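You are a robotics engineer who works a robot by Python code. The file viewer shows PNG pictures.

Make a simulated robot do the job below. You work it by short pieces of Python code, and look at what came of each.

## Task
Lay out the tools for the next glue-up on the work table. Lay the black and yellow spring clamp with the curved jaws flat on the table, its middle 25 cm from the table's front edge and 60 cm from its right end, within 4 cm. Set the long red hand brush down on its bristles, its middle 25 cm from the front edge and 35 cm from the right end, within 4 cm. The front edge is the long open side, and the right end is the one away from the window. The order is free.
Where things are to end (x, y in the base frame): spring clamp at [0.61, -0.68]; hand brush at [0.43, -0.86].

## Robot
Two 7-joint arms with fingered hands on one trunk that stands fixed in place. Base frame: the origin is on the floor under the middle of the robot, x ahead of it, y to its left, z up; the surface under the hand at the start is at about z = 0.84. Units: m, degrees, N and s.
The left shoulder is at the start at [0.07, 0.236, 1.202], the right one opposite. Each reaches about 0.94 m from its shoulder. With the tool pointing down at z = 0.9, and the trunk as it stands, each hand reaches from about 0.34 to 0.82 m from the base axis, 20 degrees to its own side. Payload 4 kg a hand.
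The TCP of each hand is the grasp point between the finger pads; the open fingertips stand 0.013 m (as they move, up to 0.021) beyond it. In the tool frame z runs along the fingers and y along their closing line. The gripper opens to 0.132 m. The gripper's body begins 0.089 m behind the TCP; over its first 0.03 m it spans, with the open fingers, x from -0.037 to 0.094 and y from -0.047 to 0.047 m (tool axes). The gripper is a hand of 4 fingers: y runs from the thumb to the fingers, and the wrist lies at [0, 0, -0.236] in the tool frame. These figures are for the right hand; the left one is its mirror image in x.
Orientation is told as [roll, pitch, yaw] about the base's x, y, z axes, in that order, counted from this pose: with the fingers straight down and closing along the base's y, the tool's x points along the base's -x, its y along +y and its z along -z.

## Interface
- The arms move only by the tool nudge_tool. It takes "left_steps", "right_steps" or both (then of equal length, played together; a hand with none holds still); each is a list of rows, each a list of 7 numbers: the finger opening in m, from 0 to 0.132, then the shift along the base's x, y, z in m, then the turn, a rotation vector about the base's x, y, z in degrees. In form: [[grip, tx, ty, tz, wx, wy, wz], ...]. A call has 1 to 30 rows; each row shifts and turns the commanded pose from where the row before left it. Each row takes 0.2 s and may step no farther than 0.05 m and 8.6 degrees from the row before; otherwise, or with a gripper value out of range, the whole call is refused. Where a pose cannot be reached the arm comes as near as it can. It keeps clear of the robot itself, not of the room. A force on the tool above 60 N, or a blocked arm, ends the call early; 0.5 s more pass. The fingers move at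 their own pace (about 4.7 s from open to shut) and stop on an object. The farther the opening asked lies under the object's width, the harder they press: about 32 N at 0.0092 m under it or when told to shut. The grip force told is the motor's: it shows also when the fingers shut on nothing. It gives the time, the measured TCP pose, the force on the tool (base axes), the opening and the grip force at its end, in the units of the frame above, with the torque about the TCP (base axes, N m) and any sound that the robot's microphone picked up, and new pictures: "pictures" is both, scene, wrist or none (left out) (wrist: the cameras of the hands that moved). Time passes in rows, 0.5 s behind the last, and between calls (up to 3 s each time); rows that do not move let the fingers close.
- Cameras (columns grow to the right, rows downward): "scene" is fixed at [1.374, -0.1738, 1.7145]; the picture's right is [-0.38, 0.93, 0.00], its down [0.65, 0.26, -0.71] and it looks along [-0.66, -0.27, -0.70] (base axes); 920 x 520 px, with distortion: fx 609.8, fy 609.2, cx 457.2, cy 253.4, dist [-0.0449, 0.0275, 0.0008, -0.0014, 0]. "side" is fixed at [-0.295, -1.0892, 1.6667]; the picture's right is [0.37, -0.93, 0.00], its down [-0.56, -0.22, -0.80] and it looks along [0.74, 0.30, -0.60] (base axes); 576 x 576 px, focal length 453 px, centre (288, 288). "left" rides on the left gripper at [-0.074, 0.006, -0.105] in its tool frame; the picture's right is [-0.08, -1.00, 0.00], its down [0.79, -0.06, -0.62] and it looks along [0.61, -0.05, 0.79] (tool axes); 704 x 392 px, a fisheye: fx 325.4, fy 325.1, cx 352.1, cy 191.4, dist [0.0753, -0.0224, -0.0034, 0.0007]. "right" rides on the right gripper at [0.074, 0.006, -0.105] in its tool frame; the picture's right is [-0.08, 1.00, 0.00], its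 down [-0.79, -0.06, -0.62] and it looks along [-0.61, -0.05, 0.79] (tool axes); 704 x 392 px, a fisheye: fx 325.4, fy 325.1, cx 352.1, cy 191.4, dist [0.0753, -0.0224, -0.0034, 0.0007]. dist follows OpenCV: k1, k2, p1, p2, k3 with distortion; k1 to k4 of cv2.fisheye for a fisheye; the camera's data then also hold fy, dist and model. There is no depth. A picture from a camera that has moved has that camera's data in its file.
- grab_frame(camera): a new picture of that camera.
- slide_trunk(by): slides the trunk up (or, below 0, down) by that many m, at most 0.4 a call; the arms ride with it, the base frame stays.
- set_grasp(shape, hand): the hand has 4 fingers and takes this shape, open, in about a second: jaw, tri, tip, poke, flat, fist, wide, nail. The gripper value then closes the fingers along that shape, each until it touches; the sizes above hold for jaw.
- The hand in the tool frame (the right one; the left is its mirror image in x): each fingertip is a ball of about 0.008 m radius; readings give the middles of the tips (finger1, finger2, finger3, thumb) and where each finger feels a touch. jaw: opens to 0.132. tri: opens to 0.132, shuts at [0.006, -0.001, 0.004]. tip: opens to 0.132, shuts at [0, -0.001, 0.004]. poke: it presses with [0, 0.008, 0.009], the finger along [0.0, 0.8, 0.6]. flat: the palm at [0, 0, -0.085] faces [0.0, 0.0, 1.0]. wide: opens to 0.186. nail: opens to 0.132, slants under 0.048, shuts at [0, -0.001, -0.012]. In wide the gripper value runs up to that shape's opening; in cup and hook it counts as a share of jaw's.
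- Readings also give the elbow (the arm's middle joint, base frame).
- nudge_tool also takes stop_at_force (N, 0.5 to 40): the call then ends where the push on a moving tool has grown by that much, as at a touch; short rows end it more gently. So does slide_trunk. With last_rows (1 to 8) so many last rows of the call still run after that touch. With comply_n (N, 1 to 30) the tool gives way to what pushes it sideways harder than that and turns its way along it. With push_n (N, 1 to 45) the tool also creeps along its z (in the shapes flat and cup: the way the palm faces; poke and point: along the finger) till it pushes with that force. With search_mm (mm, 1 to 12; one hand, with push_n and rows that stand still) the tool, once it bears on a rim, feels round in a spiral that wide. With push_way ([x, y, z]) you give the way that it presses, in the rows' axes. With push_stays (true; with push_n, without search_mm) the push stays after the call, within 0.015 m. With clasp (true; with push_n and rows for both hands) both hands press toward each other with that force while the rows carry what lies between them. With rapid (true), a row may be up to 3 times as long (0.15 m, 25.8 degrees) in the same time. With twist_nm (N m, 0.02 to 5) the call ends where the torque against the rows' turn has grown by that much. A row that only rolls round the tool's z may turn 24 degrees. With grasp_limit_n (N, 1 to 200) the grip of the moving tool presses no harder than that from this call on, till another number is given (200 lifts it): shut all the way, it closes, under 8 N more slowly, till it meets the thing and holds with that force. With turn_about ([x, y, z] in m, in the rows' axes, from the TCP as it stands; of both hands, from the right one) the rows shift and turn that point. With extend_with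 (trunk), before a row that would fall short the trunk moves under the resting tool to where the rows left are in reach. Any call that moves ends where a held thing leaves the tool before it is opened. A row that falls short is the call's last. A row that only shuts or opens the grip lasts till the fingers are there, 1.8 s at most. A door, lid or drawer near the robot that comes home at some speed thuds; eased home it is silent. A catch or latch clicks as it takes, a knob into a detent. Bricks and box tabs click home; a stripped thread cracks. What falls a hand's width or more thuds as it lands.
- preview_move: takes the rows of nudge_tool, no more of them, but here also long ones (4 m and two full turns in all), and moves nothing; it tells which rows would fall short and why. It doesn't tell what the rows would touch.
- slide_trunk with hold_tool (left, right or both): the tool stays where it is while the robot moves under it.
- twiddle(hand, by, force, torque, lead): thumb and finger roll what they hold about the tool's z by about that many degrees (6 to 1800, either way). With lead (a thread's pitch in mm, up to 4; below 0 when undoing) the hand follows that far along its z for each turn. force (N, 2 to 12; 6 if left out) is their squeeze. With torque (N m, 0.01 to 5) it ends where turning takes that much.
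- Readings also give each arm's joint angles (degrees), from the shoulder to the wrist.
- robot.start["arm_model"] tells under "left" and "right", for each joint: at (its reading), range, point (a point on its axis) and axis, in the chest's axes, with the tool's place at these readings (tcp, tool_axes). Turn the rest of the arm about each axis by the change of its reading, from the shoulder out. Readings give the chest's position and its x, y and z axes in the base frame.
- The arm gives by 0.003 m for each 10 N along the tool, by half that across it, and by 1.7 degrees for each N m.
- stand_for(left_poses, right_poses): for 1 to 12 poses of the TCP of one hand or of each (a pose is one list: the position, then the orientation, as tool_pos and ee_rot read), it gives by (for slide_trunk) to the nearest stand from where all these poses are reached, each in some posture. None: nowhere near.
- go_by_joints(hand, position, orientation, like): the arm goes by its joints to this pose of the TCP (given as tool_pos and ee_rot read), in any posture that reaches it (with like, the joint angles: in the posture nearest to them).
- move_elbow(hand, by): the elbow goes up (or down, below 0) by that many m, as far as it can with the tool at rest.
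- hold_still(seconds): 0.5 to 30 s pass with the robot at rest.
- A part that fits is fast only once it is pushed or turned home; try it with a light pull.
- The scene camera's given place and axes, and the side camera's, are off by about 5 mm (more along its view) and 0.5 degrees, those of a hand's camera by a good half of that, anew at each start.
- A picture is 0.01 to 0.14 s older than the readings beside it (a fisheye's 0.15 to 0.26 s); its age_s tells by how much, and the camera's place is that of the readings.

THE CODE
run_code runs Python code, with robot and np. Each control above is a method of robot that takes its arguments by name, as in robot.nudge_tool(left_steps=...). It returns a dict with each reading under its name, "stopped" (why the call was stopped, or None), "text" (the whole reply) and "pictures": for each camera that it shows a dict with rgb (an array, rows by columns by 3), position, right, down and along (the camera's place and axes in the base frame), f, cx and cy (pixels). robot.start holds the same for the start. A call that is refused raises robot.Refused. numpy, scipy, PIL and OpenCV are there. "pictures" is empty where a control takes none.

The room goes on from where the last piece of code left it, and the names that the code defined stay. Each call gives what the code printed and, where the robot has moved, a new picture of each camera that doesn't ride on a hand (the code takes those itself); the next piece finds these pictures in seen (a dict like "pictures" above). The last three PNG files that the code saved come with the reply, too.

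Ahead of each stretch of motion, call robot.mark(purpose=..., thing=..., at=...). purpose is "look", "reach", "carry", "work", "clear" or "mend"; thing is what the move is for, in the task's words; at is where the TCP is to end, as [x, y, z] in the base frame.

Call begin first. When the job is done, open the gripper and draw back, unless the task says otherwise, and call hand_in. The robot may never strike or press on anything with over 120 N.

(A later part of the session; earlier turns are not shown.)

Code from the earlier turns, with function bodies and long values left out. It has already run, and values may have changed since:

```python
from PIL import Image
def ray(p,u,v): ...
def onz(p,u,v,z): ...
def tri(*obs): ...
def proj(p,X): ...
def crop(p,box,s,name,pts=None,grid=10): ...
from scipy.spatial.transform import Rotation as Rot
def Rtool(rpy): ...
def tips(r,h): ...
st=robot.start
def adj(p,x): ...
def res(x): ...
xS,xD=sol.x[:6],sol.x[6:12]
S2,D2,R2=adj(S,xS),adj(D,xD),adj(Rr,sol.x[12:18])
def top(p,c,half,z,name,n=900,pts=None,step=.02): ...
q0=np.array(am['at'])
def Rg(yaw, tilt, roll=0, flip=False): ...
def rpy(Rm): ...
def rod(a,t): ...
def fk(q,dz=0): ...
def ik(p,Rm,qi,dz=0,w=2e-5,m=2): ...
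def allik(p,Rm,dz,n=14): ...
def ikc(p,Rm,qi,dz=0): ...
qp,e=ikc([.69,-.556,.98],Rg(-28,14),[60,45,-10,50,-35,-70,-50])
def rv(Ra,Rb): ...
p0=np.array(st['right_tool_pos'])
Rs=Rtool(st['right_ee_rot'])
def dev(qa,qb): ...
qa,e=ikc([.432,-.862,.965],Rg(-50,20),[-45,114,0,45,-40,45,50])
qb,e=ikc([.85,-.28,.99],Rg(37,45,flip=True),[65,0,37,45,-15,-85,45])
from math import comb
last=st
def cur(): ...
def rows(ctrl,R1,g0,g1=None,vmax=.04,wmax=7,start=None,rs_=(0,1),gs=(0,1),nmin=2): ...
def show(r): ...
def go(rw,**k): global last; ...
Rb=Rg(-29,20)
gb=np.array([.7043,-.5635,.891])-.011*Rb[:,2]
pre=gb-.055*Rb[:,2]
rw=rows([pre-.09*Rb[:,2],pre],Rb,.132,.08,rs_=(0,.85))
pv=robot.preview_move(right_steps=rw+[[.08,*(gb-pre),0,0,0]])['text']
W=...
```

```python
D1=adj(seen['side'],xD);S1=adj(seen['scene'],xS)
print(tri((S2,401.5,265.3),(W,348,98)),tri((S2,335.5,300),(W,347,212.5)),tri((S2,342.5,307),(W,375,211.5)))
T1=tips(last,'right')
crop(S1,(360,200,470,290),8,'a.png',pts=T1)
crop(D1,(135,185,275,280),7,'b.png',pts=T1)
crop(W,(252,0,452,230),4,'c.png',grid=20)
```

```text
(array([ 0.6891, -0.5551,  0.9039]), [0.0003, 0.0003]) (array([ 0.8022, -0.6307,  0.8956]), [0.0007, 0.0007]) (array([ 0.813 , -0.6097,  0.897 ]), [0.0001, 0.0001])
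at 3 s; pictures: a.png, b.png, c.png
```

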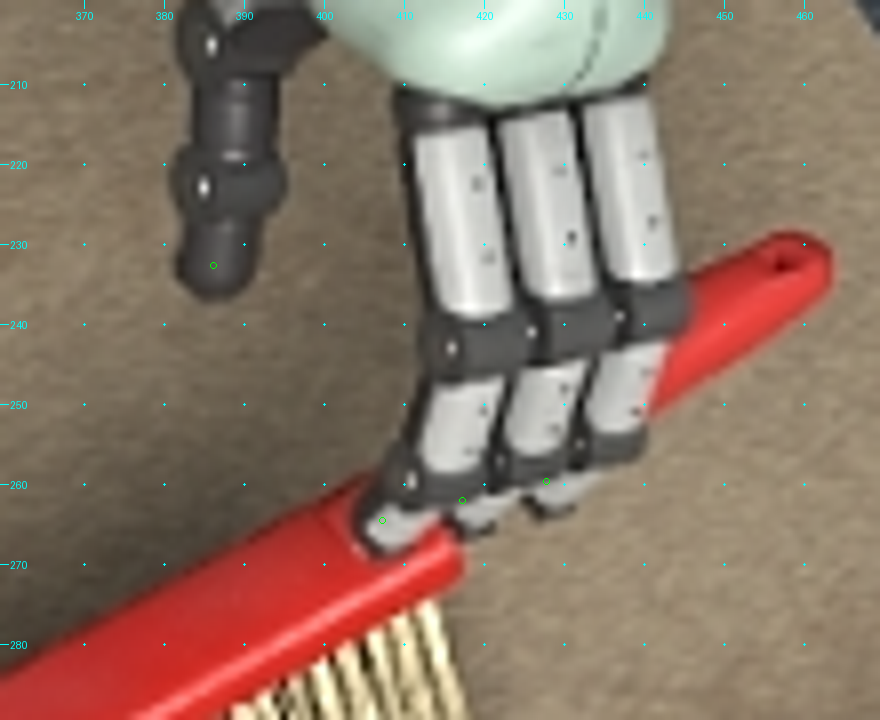

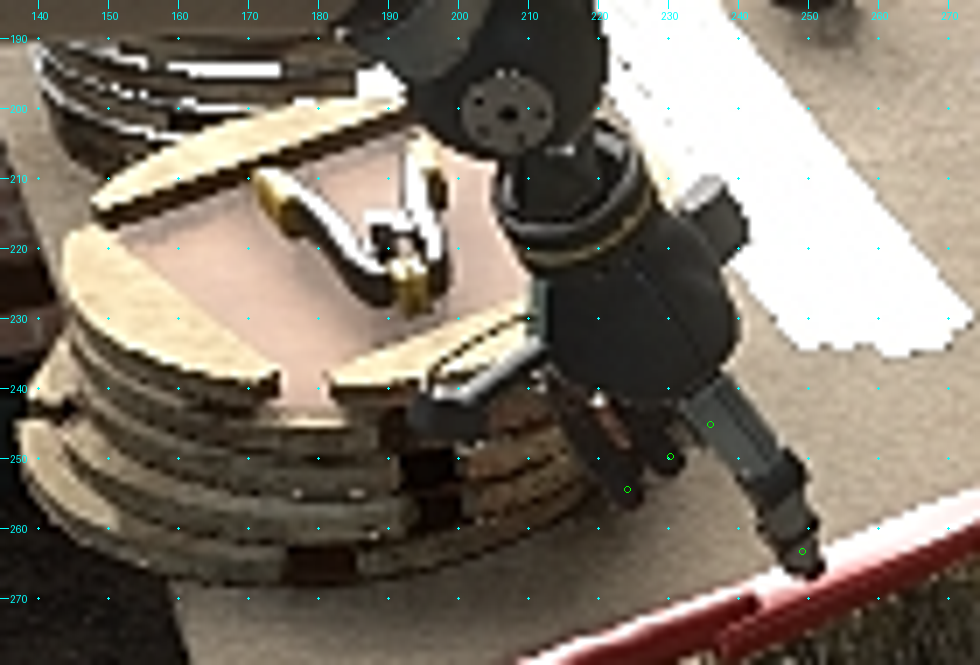

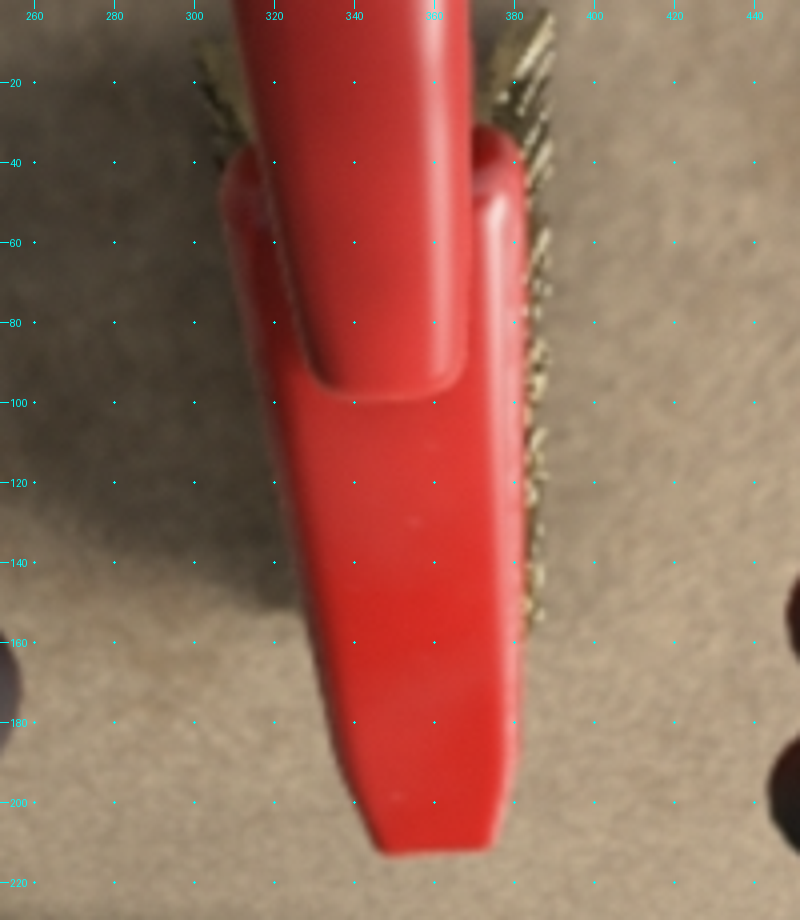

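```python
gb=np.array([.7040,-.5640,.890])-.005*Rb[:,2]
rw=rows([gb],Rb,.08,.06,vmax=.02,start=(pre,Rb))
pv=robot.preview_move(right_steps=rw)['text'];print(len(rw),gb,pv)
if pv.startswith('every'):
    r=go(rw+[[.022,0,0,0,0,0,0]]*3,grasp_limit_n=15)
    W=robot.grab_frame(camera='right')['pictures']['right']
    crop(W,(152,40,552,392),2,'a.png',grid=20)
    S1=adj(robot.grab_frame(camera='scene')['pictures']['scene'],xS)
    crop(S1,(320,210,480,345),6,'b.png',pts=tips(last,'right'))
```

```text
6 [ 0.7025 -0.5632  0.8947] every row is in reach
right fingertips at the last pose, as now bent (base frame): [[0.708, -0.51, 0.884], [0.727, -0.521, 0.892], [0.746, -0.531, 0.9], [0.679, -0.605, 0.893]]
time: 6.3
right_tool_pos: [0.703, -0.5605, 0.8968]
right_ee_rot: [-0.1, -20.2, -28.6]
right_force: [0.4, 0.0, 0.3]
right_mean force: [0.48, 0.05, 0.19]
right_ft_torque: [-0.04, -0.03, 0.02]
right_grip_width: 0.0314
right_gripper_force: 15.1
right_shape: jaw
right_fingertips: [[0.0234, 0.0241, 0.0047], [0.0, 0.0247, 0.0057], [-0.0236, 0.0241, 0.0046], [-0.0001, -0.0237, 0.003]]
right_touch: [[0.0224, 0.0184, 0.0031], [0.0001, 0.0184, 0.0047], [-0.0237, 0.0177, 0.0049], [-0.0007, -0.0185, 0.0032]]
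right_joint angles: [-65.0, 141.0, 22.5, 60.2, -38.1, 23.5, 59.8]
right_elbow: [0.3332, -0.4456, 1.2903]
right joints allow a turn about the tool's z of: [110.0, -240.0]
trunk travel left (down, up): [-0.681, 0.259]
chest position: [0.0054, -0.0023, 1.2011]
stopped None
at 6 s; pictures: scene, side, a.png, b.png
```

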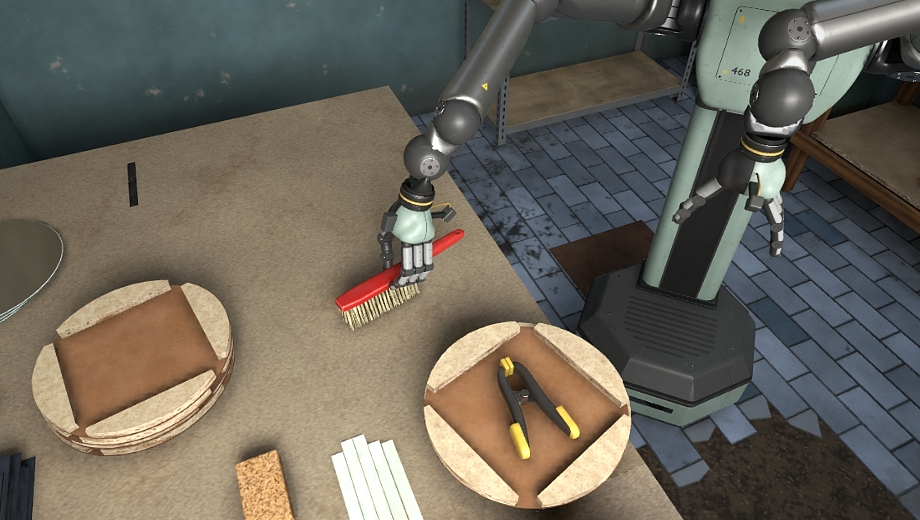

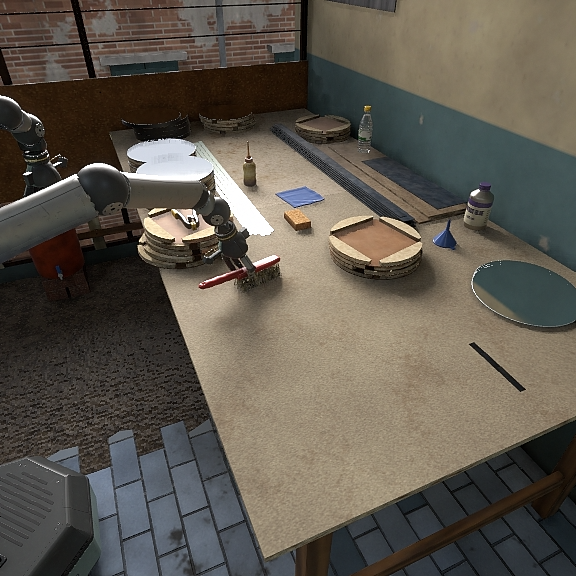

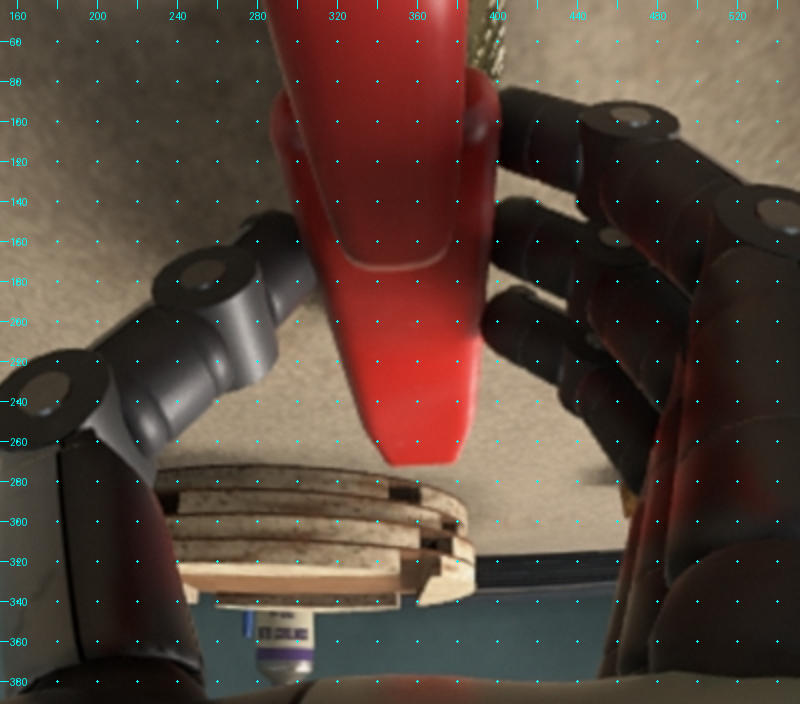

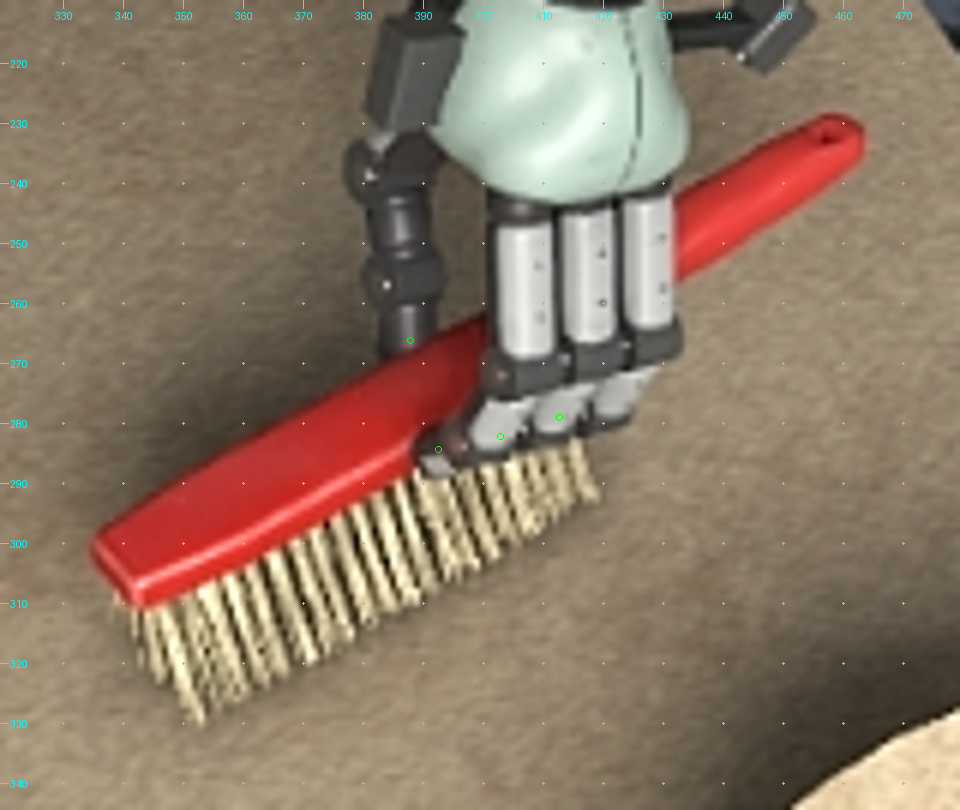

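```python
Wg=W; pg,Rgr=cur()
Rb2=Rg(-45,20)
pb=np.array([.446,-.873,pg[2]])
up=np.array([0,0,1.])
rw=rows([gb+.11*up+[-.015,.005,0],pb+.11*up,pb+.012*up],Rb2,.022,start=(gb,Rb),vmax=.033,rs_=(.12,.88))
pv=robot.preview_move(right_steps=rw+[[.022,0,0,-.016,0,0,0]])['text'];print(len(rw),pv);print(np.array(rw)[:4])
if pv.startswith('every'):
    robot.mark(purpose='carry',thing='long red hand brush',at=[float(x) for x in pb])
    r=go(rw)
    W=robot.grab_frame(camera='right')['pictures']['right']
    crop(W,(152,40,552,392),2,'a.png',grid=20)
```

```text
17 every row is in reach
right fingertips at the last pose, as now bent (base frame): [[0.448, -0.841, 0.882], [0.464, -0.856, 0.89], [0.479, -0.871, 0.898], [0.429, -0.889, 0.892]]
[[ 0.022  -0.0015 -0.0002  0.008  -0.     -0.     -0.    ]
 [ 0.022  -0.0069 -0.005   0.0177 -0.     -0.     -0.    ]
 [ 0.022  -0.0163 -0.0165  0.0208 -0.     -0.     -0.1646]
 [ 0.022  -0.0186 -0.0209  0.014  -0.     -0.     -1.4246]]
time: 10.2
right_tool_pos: [0.4456, -0.8739, 0.9107]
right_ee_rot: [-0.3, -19.9, -44.9]
right_force: [-0.1, -0.3, -2.4]
right_ft_torque: [0.02, 0.05, -0.01]
right_grip_width: 0.0313
right_gripper_force: 15.1
right_shape: jaw
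right_fingertips: [[0.0234, 0.0241, 0.0047], [0.0, 0.0247, 0.0057], [-0.0236, 0.0241, 0.0046], [0.0003, -0.025, 0.0021]]
right_touch: [[0.0225, 0.0176, 0.0032], [-0.0003, 0.0181, 0.0051], [-0.0222, 0.0185, 0.0049], [0.0001, -0.0175, 0.003]]
right_joint angles: [-48.4, 112.8, 0.7, 46.2, -37.9, 33.6, 38.0]
right_elbow: [0.1929, -0.5577, 1.2664]
right joints allow a turn about the tool's z of: [150.0, -280.0]
trunk travel left (down, up): [-0.681, 0.259]
chest position: [0.0045, -0.003, 1.2014]
stopped None
at 10 s; pictures: scene, side, a.png
```

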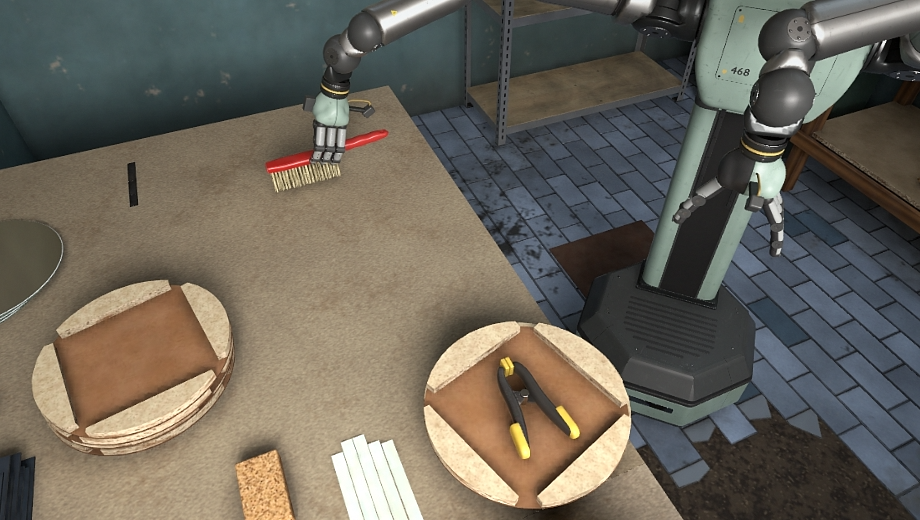

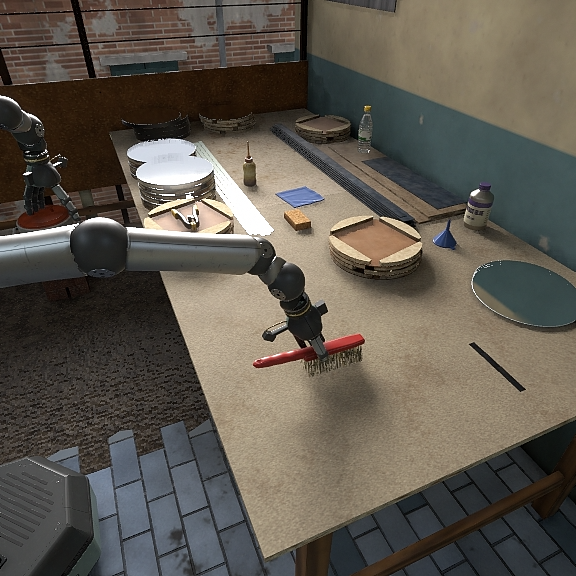

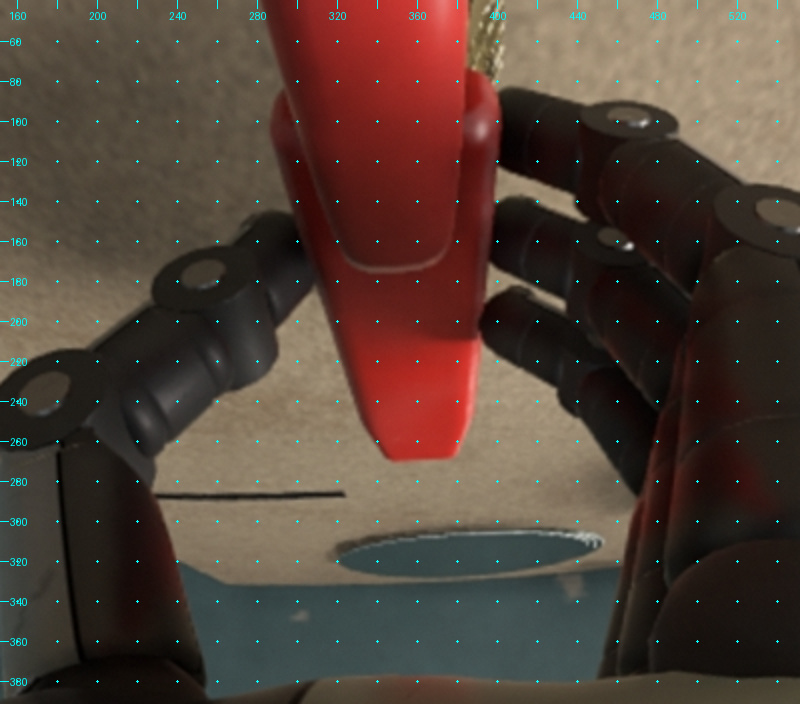

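```python
r=go([[.022,0,0,-.004,0,0,0]]*2+[[.022,0,0,-.0015,0,0,0]]*5,stop_at_force=3)
W=robot.grab_frame(camera='right')['pictures']['right']
crop(W,(152,40,552,392),2,'a.png',grid=20)
```

```text
time: 11.9
right_tool_pos: [0.4466, -0.872, 0.8965]
right_ee_rot: [-0.2, -20.0, -44.8]
right_force: [0.0, 1.0, -0.4]
right_ft_torque: [0.01, -0.04, -0.02]
right_grip_width: 0.0301
right_gripper_force: 15.0
right_shape: jaw
right_fingertips: [[0.0227, 0.0233, 0.0047], [0.0, 0.0247, 0.0057], [-0.0227, 0.0224, 0.0049], [0.0, -0.0254, 0.0035]]
right_touch: [[0.0215, 0.0177, 0.0032], [0.0001, 0.018, 0.0052], [-0.0237, 0.0181, 0.0055], [0.0006, -0.0182, 0.0039]]
right_joint angles: [-51.3, 112.2, 2.1, 46.2, -35.8, 33.0, 39.3]
right_elbow: [0.1916, -0.5557, 1.2596]
right joints allow a turn about the tool's z of: [150.0, -280.0]
trunk travel left (down, up): [-0.681, 0.259]
chest position: [0.0035, -0.0016, 1.201]
stopped None
at 12 s; pictures: scene, side, a.png
```

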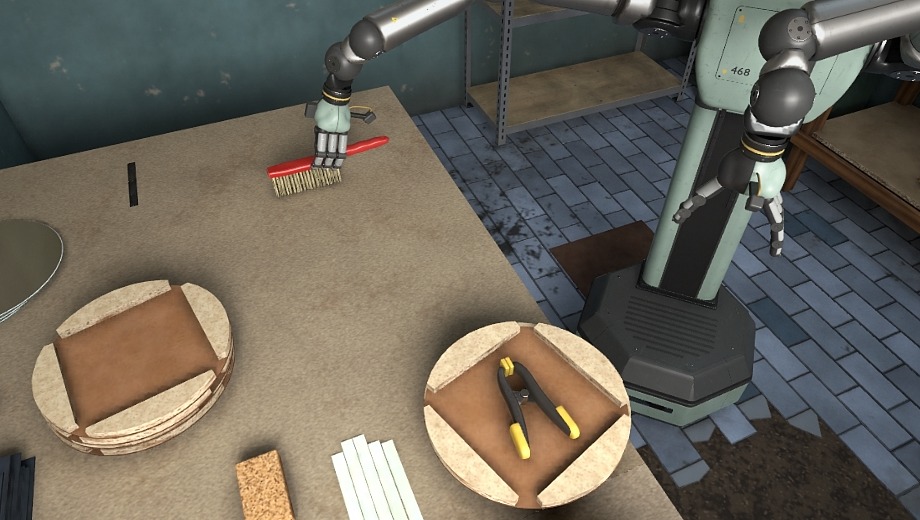

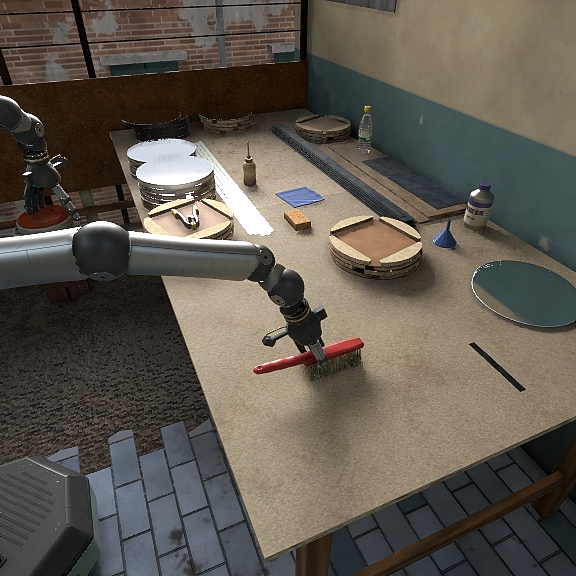

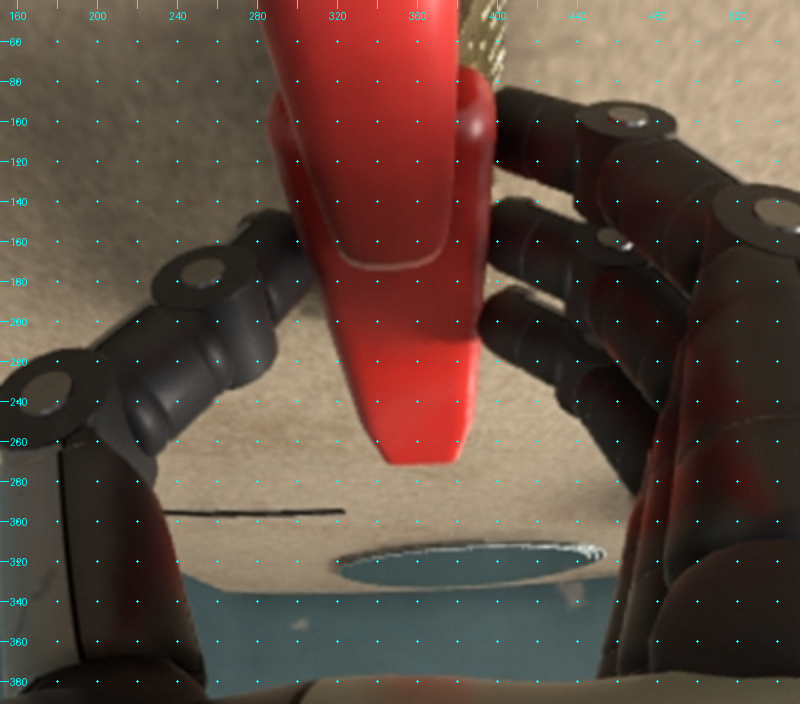

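```python
qn=np.array(last['right_joint angles']);pn,Rn=cur()
def track(q,pa,Ra,pb_,Rb_,n=8):
    w=rv(Ra,Rb_)
    for s in np.linspace(0,1,n+1)[1:]:
        q,e=ikc(pa+(np.array(pb_)-pa)*s,Rot.from_rotvec(w*s,degrees=True).as_matrix()@Ra,q)
    return q,e
Rc=Rg(37,44,flip=True)
ends=[]
for seed in([65,0,37,45,-15,-85,45],[65,0,37,45,15,-85,15],[70,0,55,45,45,-70,-10],[65,0,37,45,-45,-85,70]):
    q,e=ikc([.83,-.298,1.03],Rc,seed);ends.append(q);print(q.round(0),round(e,4))
for p,yaw,t in(([.42,-.84,1.0],-45,20),([.43,-.80,1.08],-45,25),([.45,-.78,1.08],-60,35),([.45,-.78,1.08],-45,45),([.5,-.72,1.08],-30,45),([.5,-.72,1.08],-10,45),([.45,-.78,1.12],-20,55)):
    q,e=track(qn,pn,Rn,p,Rg(yaw,t));print(p,yaw,t,q.round(0),round(e,4))
    print('    ',[tuple(map(float,dev(q,qe))) for qe in ends])
```

```text
[ 67.  -3.  42.  57. -17. -92.  44.] 0.0
[ 68.  -4.  37.  57.  17. -92.  16.] 0.0
[ 75.  -4.  37.  46.  52. -87. -17.] 0.0
[ 68.   2.  43.  49. -46. -89.  71.] 0.0
[0.42, -0.84, 1.0] -45 20 [-17. 114. -12.  59. -54.  27.  30.] 0.0
     [(0.187, 0.924, 0.829, 0.68), (0.198, 0.933, 0.865, 0.68), (0.208, 0.924, 0.985, 0.68), (0.177, 0.897, 0.818, 0.68)]
[0.43, -0.8, 1.08] -45 25 [  1. 119. -18.  72. -60.  20.  35.] 0.0
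     [(0.196, 1.001, 0.803, 0.644), (0.22, 0.999, 0.864, 0.644), (0.252, 0.984, 1.045, 0.644), (0.175, 0.989, 0.777, 0.644)]
[0.45, -0.78, 1.08] -60 35 [  4. 119. -16.  86. -60.   0.  59.] 0.0
     [(0.182, 1.013, 0.785, 0.616), (0.211, 1.01, 0.86, 0.616), (0.256, 0.998, 1.072, 0.616), (0.161, 1.004, 0.755, 0.616)]
[0.45, -0.78, 1.08] -45 45 [ 20. 124. -39.  98. -38.  -4.  49.] 0.0
     [(0.235, 1.03, 0.849, 0.616), (0.269, 1.03, 0.942, 0.616), (0.323, 1.024, 1.179, 0.616), (0.202, 1.03, 0.803, 0.616)]
[0.5, -0.72, 1.08] -30 45 [ 19. 122. -35. 100. -34.   0.  40.] 0.0
     [(0.244, 1.03, 0.85, 0.538), (0.279, 1.03, 0.965, 0.538), (0.334, 1.023, 1.226, 0.538), (0.211, 1.03, 0.792, 0.538)]
[0.5, -0.72, 1.08] -10 45 [ 23. 121. -43.  93. -24.  19.  20.] 0.0
     [(0.263, 1.03, 0.859, 0.538), (0.298, 1.03, 0.982, 0.538), (0.35, 1.024, 1.249, 0.538), (0.229, 1.03, 0.794, 0.538)]
[0.45, -0.78, 1.12] -20 55 [ 33. 127. -58.  96. -11.  13.  26.] 0.0
     [(0.279, 1.03, 0.921, 0.62), (0.31, 1.03, 1.024, 0.62), (0.355, 1.03, 1.271, 0.62), (0.248, 1.03, 0.866, 0.62)]
at 12 s; pictures: none, as the robot has not moved
```

```python
pr=np.array([.45,-.79,1.07]);Rr_=Rg(-60,30)
rw=[[.04,0,0,0,0,0,0],[.07,0,0,0,0,0,0]]+rows([pn-.09*Rn[:,2],pn-.14*Rn[:,2],pr],Rr_,.07,.11,rs_=(.3,1),vmax=.035)
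pv=robot.preview_move(right_steps=rw)['text'];print(len(rw),pv)
if pv.startswith('every'):
    robot.mark(purpose='clear',thing='long red hand brush',at=[float(x) for x in pr])
    r=go(rw)
    W=robot.grab_frame(camera='right')['pictures']['right']
    Image.fromarray(W['rgb']).save('a.png')
```

```text
10 every row is in reach
right fingertips at the last pose, as now bent (base frame): [[0.46, -0.763, 1.053], [0.471, -0.78, 1.065], [0.48, -0.798, 1.076], [0.428, -0.804, 1.065]]
time: 15.8
right_tool_pos: [0.4471, -0.7911, 1.0692]
right_ee_rot: [-0.2, -30.1, -59.9]
right_force: [-0.4, 0.0, 0.0]
right_ft_torque: [-0.01, 0.02, -0.02]
right_grip_width: 0.1051
right_gripper_force: 0.1
right_shape: jaw
right_fingertips: [[0.0226, 0.0631, 0.0063], [-0.0002, 0.0624, 0.0066], [-0.0229, 0.0622, 0.0064], [0.0003, -0.0632, 0.0039]]
right_joint angles: [0.2, 113.8, -7.2, 78.3, -68.3, 1.4, 51.9]
right_elbow: [0.0992, -0.5564, 1.3391]
right joints allow a turn about the tool's z of: [130.0, -260.0]
trunk travel left (down, up): [-0.681, 0.259]
chest position: [0.0034, -0.0014, 1.2014]
stopped None
at 16 s; pictures: scene, side, a.png
```

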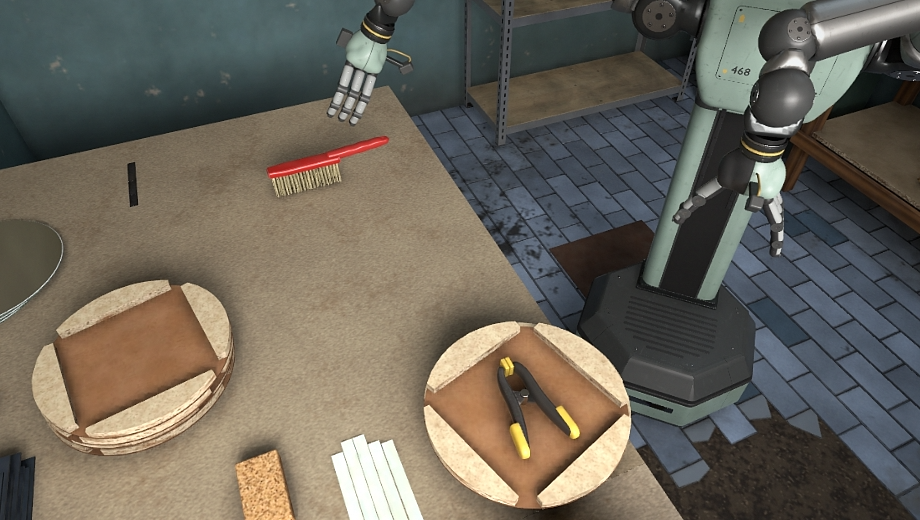

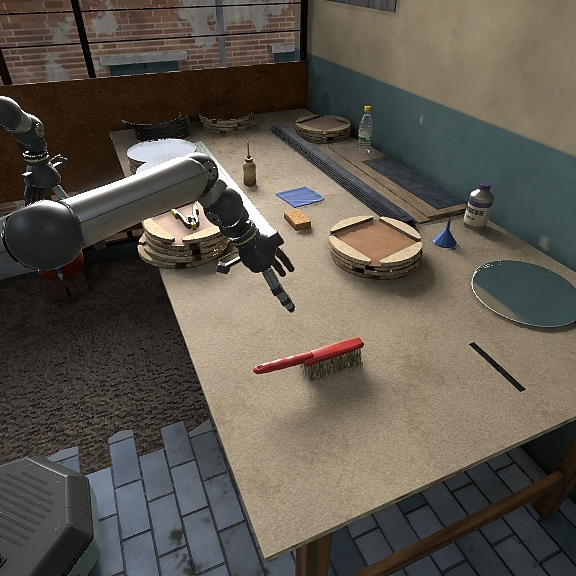

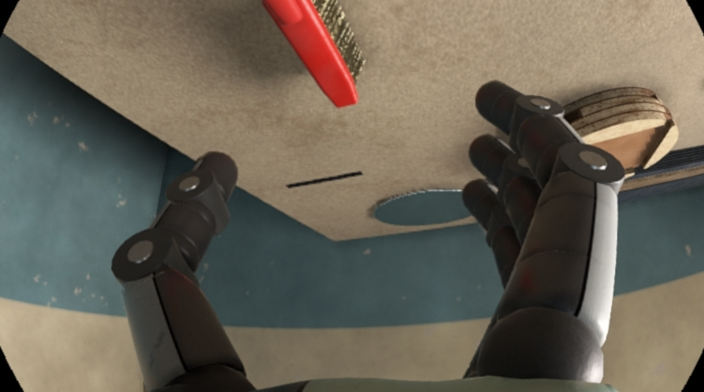

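```python
S1=adj(seen['scene'],xS);D1=adj(seen['side'],xD)
a=tri((S1,388,139.5),(D1,253.5,371));b=tri((S1,268,171),(D1,362.5,341));print(a,b,(a[0]+b[0])/2)
qn=np.array(last['right_joint angles'])
Rc=Rg(37,44,flip=True);pc0=np.array([.835,-.295,1.015])
qe,e=ikc(pc0,Rc,[66,-2,42,52,-25,-90,50]);print(qe,e,dev(qn,qe))
HP=np.array([[x,y,0] for x in(-.03,.03) for y in(-.085,.111)]+[[.094,0,-.089],[.094,0,-.12],[-.04,0,-.1]])
for s in np.linspace(0,1,11):
    a,b,c=fk(qn+(qe-qn)*s);print(round(s,1),a.round(3),b[:,2].round(2),c[3].round(2),c[5].round(2),(a+HP@b.T)[:,2].min().round(3))
print(rpy(Rc))
print('bottle',onz(D1,250,184,.837),'funnel',onz(D1,445,243,.837))
```

```text
(array([ 0.3329, -0.7607,  0.9028]), [0.0006, 0.0006]) (array([ 0.5283, -0.9626,  0.8929]), [0.0016, 0.0016]) [ 0.4306 -0.8617  0.8979]
[ 66.1721  -1.5689  42.0732  53.6503 -24.5578 -89.575   50.7319] 9.933716986454192e-06 (np.float64(0.173), np.float64(0.981), np.float64(0.773), np.float64(0.631))
0.0 [ 0.446 -0.788  1.072] [ 0.25 -0.44 -0.86] [ 0.1  -0.56  1.34] [ 0.39 -0.68  1.28] 1.057
0.1 [ 0.499 -0.798  1.068] [ 0.45 -0.42 -0.79] [ 0.09 -0.58  1.28] [ 0.39 -0.7   1.25] 1.03
0.2 [ 0.545 -0.806  1.071] [ 0.59 -0.43 -0.68] [ 0.1  -0.58  1.21] [ 0.4  -0.71  1.23] 1.014
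0.3 [ 0.583 -0.811  1.072] [ 0.68 -0.44 -0.59] [ 0.12 -0.58  1.15] [ 0.42 -0.71  1.21] 1.001
0.4 [ 0.617 -0.808  1.064] [ 0.71 -0.46 -0.53] [ 0.15 -0.56  1.1 ] [ 0.45 -0.7   1.19] 0.988
0.5 [ 0.651 -0.79   1.045] [ 0.72 -0.45 -0.53] [ 0.2  -0.53  1.06] [ 0.48 -0.68  1.17] 0.972
0.6 [ 0.692 -0.749  1.019] [ 0.72 -0.39 -0.57] [ 0.25 -0.49  1.04] [ 0.52 -0.66  1.15] 0.946
0.7 [ 0.738 -0.679  0.995] [ 0.72 -0.27 -0.64] [ 0.3  -0.44  1.03] [ 0.57 -0.62  1.15] 0.927
0.8 [ 0.784 -0.577  0.981] [ 0.71 -0.08 -0.7 ] [ 0.34 -0.38  1.03] [ 0.62 -0.56  1.15] 0.925
0.9 [ 0.821 -0.446  0.986] [ 0.66  0.16 -0.73] [ 0.38 -0.31  1.05] [ 0.66 -0.48  1.16] 0.948
1.0 [ 0.835 -0.295  1.015] [ 0.55  0.42 -0.72] [ 0.4  -0.25  1.08] [ 0.7  -0.39  1.19] 0.994
[  -0.   44. -143.]
bottle [ 1.3871 -0.2497  0.837 ] funnel [ 1.1859 -1.1042  0.837 ]
at 16 s; pictures: none, as the robot has not moved
```

```python
pc0=np.array([.84,-.291,1.025]);qe,e=ikc(pc0,Rc,[66,-2,42,52,-20,-90,48]);print(qe,dev(qn,qe))
robot.mark(purpose='reach',thing='black and yellow spring clamp',at=[.882,-.259,.924])
try:
    last=robot.go_by_joints(hand='right',position=[float(x) for x in pc0],orientation=[0.,44.,-143.],like=[float(x) for x in qe]);show(last)
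    if not last['stopped']:
        last=robot.set_grasp(shape='tip',hand='right');show(last)
    W=robot.grab_frame(camera='right')['pictures']['right']
    crop(W,(100,0,600,392),2,'a.png',pts=[[.84,-.3017,.9324],[.8818,-.2603,.9321],[.9726,-.2301,.9285]],grid=20)
except robot.Refused as ex: print('refused',ex)
```

```text
[ 67.3867  -1.7362  40.8575  52.7807 -20.186  -89.5083  47.9182] (np.float64(0.178), np.float64(0.987), np.float64(0.786), np.float64(0.636))
time: 20.7
right_tool_pos: [0.8401, -0.2903, 1.0253]
right_ee_rot: [-0.1, 44.0, -142.9]
right_force: [-0.4, 0.0, -0.4]
right_ft_torque: [0.01, 0.0, 0.0]
right_grip_width: 0.1096
right_gripper_force: 0.2
right_shape: jaw
right_fingertips: [[0.0226, 0.0631, 0.0063], [0.0001, 0.0627, 0.0054], [-0.0231, 0.0632, 0.0058], [0.0001, -0.065, 0.0022]]
right_joint angles: [67.0, -2.6, 41.3, 54.9, -20.2, -90.7, 47.6]
right_elbow: [0.3974, -0.2363, 1.0902]
trunk travel left (down, up): [-0.681, 0.259]
chest position: [0.0064, -0.0003, 1.2016]
stopped None
time: 21.6
right_tool_pos: [0.8392, -0.291, 1.0243]
right_ee_rot: [0.0, 44.0, -142.9]
right_force: [0.8, 0.3, 0.1]
right_ft_torque: [-0.01, -0.03, -0.02]
right_grip_width: 0.1319
right_gripper_force: 0.2
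right_shape: tip
right_fingertips: [[0.0223, 0.0997, -0.0105], [-0.0002, 0.0742, 0.0046], [-0.0229, 0.1017, -0.0111], [0.0, -0.0753, 0.0039]]
right_joint angles: [67.0, -2.6, 41.3, 54.9, -20.2, -90.7, 47.6]
right_elbow: [0.4033, -0.2411, 1.0874]
trunk travel left (down, up): [-0.681, 0.259]
chest position: [0.0064, -0.0004, 1.2016]
stopped None
at 22 s; pictures: scene, side, a.png
```

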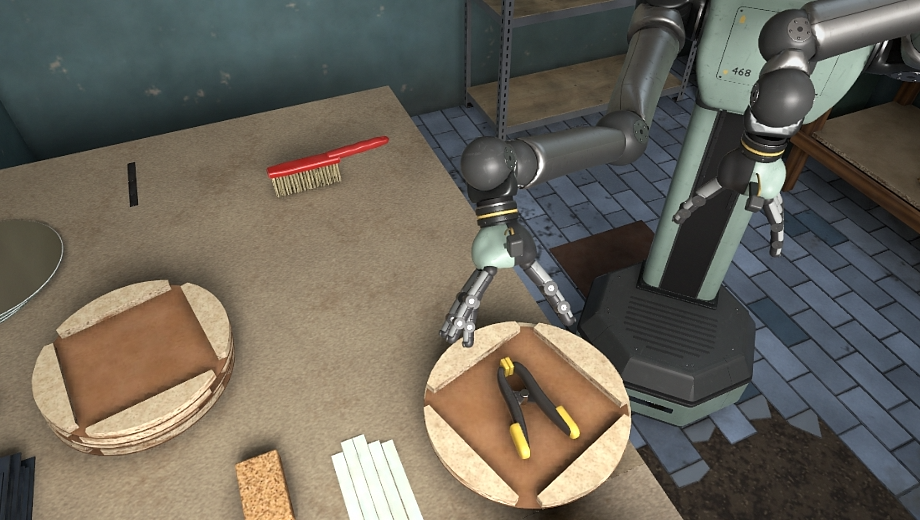

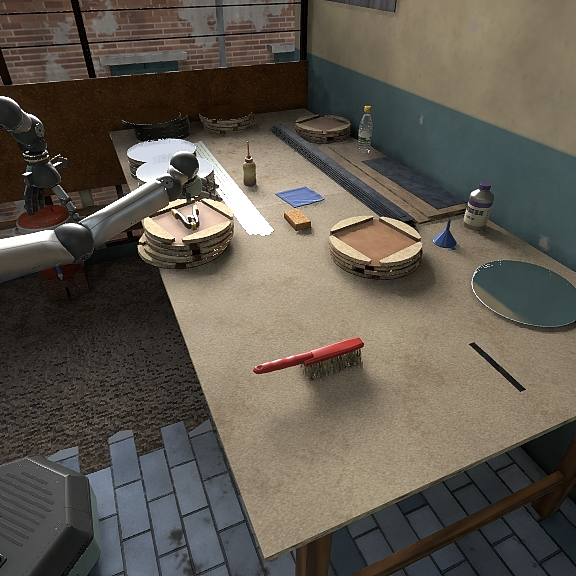

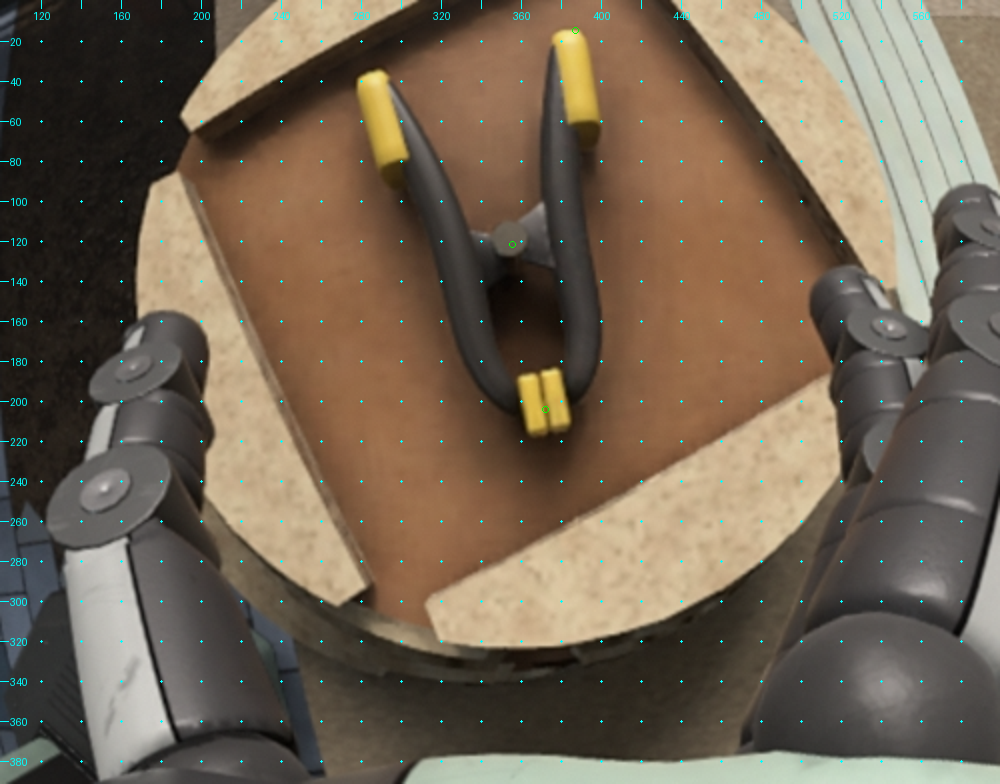

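```python
Wc=W
print('pivot',tri((S2,524,392.5),(W,354,118.5)),tri((S2,524,392.5),(W,354,118.5),(D2,189,215)))
print('pad',tri((S2,506.5,362.5),(W,371.5,200)),tri((S2,506.5,362.5),(W,371.5,200),(D2,193,222.5)))
crop(S2,(495,310,555,350),16,'a.png',grid=5)
crop(S2,(590,385,640,430),16,'b.png',grid=5)
tl=np.array([[.023,.101,-.011],[0,.036,.005],[-.023,.101,-.011],[0,-.037,.004]])
for yaw,t in((37,44),(37,40),(40,42)):
    Rm=Rg(yaw,t,flip=True);p=np.array([.884,-.258,.921])-.005*Rm[:,2];print(yaw,t,p,'\n',p+tl@Rm.T)
    print(robot.preview_move(right_steps=rows([p],Rm,.085))['text'],ikc(p,Rm,last['right_joint angles']))
Rm=Rg(37,41,flip=True);p=np.array([.884,-.258,.921])-.005*Rm[:,2]
top(W,(.885,-.275),.14,.921,'c.png',pts=p+tl@Rm.T)
```

```text
pivot (array([ 0.8828, -0.2591,  0.9345]), [0.0007, 0.0007]) (array([ 0.8827, -0.2596,  0.9325]), [0.0008, 0.0016, 0.0015])
pad (array([ 0.842 , -0.3004,  0.9344]), [0.0006, 0.0006]) (array([ 0.8415, -0.3008,  0.9321]), [0.0009, 0.0012, 0.0009])
37 44 [ 0.8812 -0.2601  0.9246] 
 [[ 0.9491 -0.3354  0.9485]
 [ 0.9057 -0.2868  0.921 ]
 [ 0.9227 -0.3553  0.9165]
 [ 0.8612 -0.2289  0.9217]]
every row is in reach
right fingertips at the last pose, as now bent (base frame): [[0.95, -0.334, 0.949], [0.929, -0.317, 0.922], [0.923, -0.355, 0.917], [0.839, -0.198, 0.923]] (array([ 68.7962,   2.8652,  37.0517,  27.9913, -12.589 , -68.212 ,  40.719 ]), np.float64(1.0024281710743582e-05))
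37 40 [ 0.8814 -0.2599  0.9248] 
 [[ 0.9506 -0.3342  0.948 ]
 [ 0.9057 -0.2868  0.921 ]
 [ 0.9225 -0.3555  0.9185]
 [ 0.8612 -0.2288  0.9218]]
every row is in reach
right fingertips at the last pose, as now bent (base frame): [[0.951, -0.333, 0.948], [0.929, -0.317, 0.922], [0.923, -0.356, 0.919], [0.839, -0.198, 0.923]] (array([ 73.0186,   4.6838,  33.0614,  20.1217,  -7.9193, -66.9339,  39.488 ]), np.float64(1.0419442734078026e-05))
40 42 [ 0.8814 -0.2602  0.9247] 
 [[ 0.9538 -0.3313  0.9483]
 [ 0.9071 -0.2856  0.921 ]
 [ 0.9276 -0.3532  0.9175]
 [ 0.8597 -0.2301  0.9217]]
every row is in reach
right fingertips at the last pose, as now bent (base frame): [[0.955, -0.33, 0.948], [0.932, -0.315, 0.922], [0.928, -0.353, 0.918], [0.836, -0.2, 0.922]] (array([ 75.7256,   6.3987,  37.6858,  13.8978,  -4.7392, -64.8906,  31.1076]), np.float64(1.4254677615930073e-05))
at 22 s; pictures: scene, side, a.png, b.png, c.png
```

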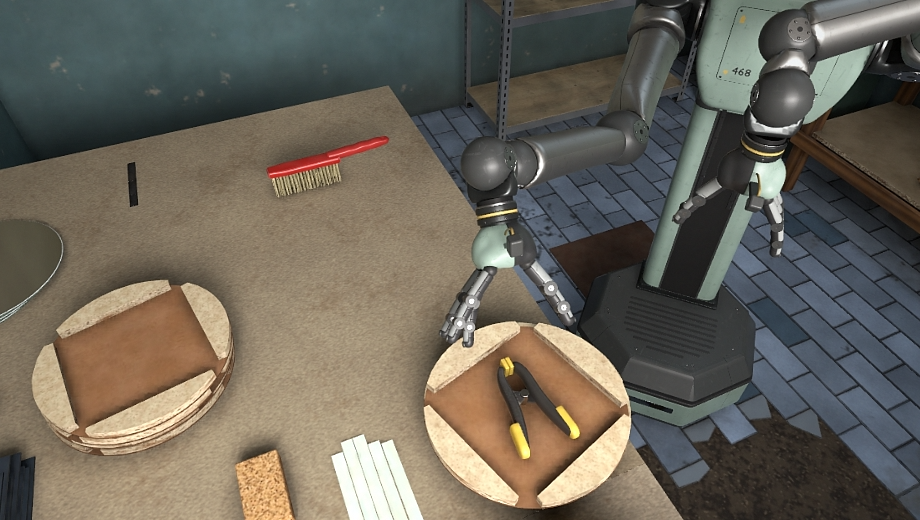

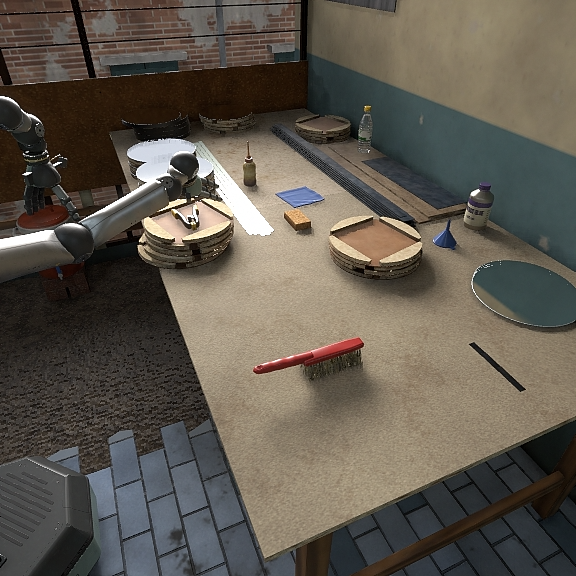

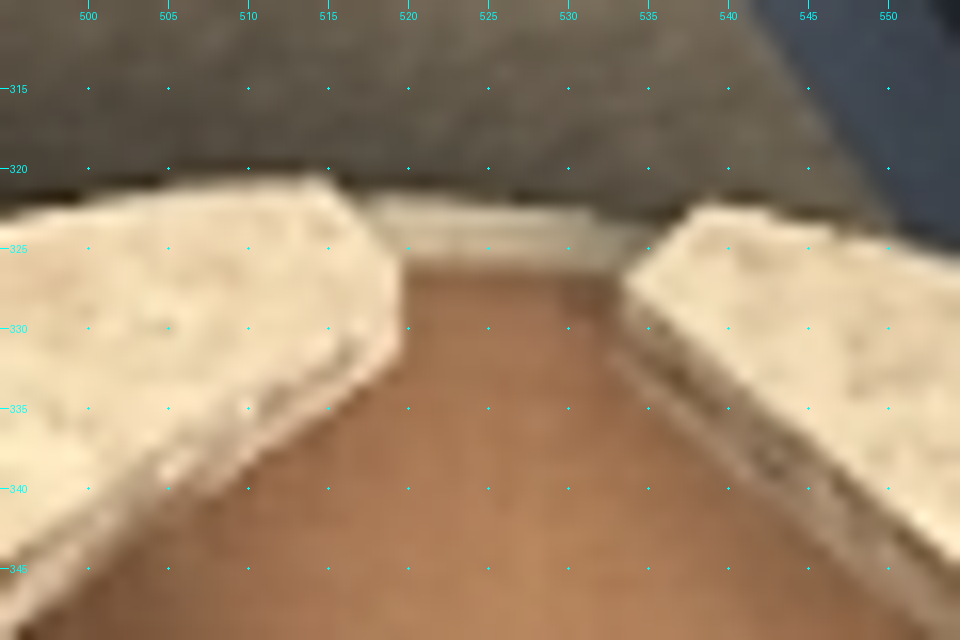

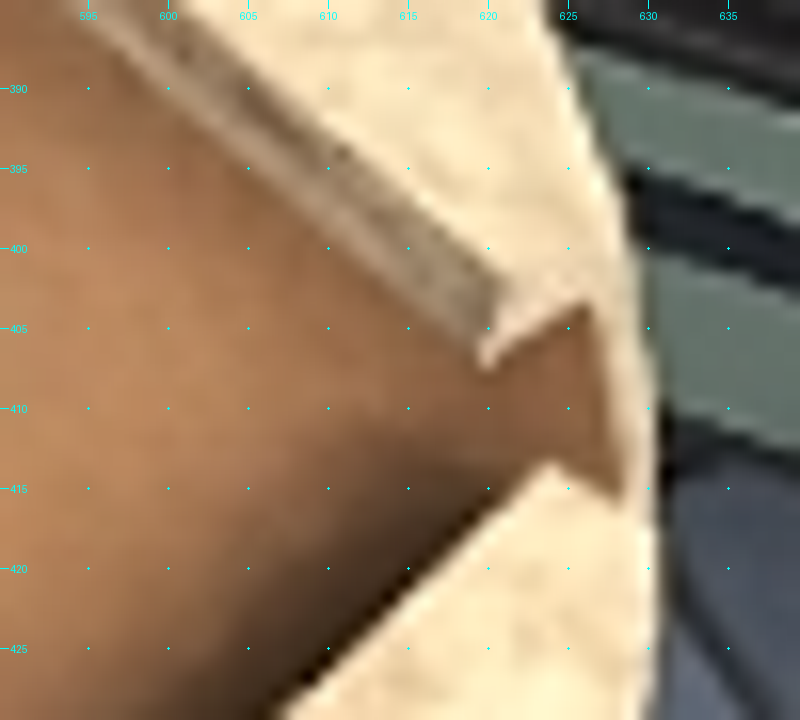

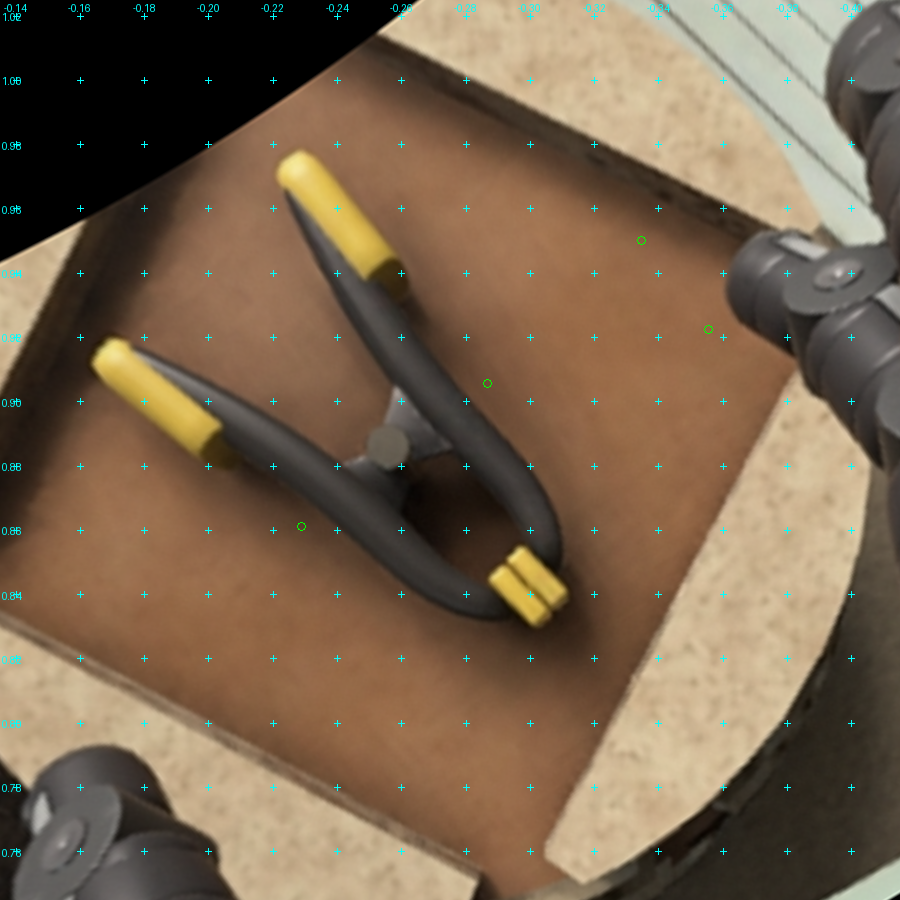

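```python
for s_,w_,d_ in(((519.7,326),(311.5,298.5),(181.5,238)),((533.5,327),(284,290.5),(174.5,237.5)),((621.3,402),(189,84.5),(148.5,217)),((624,413.3),(194.5,66),(147.7,213.5)),((514.5,320.5),(319,320),None)):
    print(tri((S2,*s_),(W,*w_)), tri((S2,*s_),(W,*w_),(D1,*d_)) if d_ else '')
X=tri((S2,621.3,402),(W,189,84.5))[0]
print(proj(S2,[X,X-[0,0,.012],X-[0,0,.015]]))
X=onz(S2,509.5,366.5,.933);print(proj(S2,[X,X-[0,0,.02],X-[0,0,.025]]))
crop(S2,(490,350,540,410),16,'a.png',grid=5)
```

```text
(array([ 0.7628, -0.304 ,  0.9297]), [0.0009, 0.0009]) (array([ 0.758 , -0.3054,  0.9194]), [0.0024, 0.0028, 0.0019])
(array([ 0.7547, -0.2839,  0.9269]), [0.0001, 0.0001]) (array([ 0.7513, -0.2843,  0.92  ]), [0.0017, 0.0017, 0.0011])
(array([ 0.8395, -0.1222,  0.9255]), [0.0003, 0.0003]) (array([ 0.8384, -0.1219,  0.9214]), [0.0012, 0.0028, 0.0029])
(array([ 0.8555, -0.1144,  0.9242]), [0.0007, 0.0007]) (array([ 0.8543, -0.1127,  0.9228]), [0.0022, 0.0009, 0.0024])
(array([ 0.751 , -0.3167,  0.9243]), [0.0006, 0.0006]) 
[[621.4897 401.9192]
 [619.941  406.2284]
 [619.5583 407.2929]]
[[509.5159 366.5015]
 [508.731  373.929 ]
 [508.5384 375.7507]]
at 22 s; pictures: a.png
```

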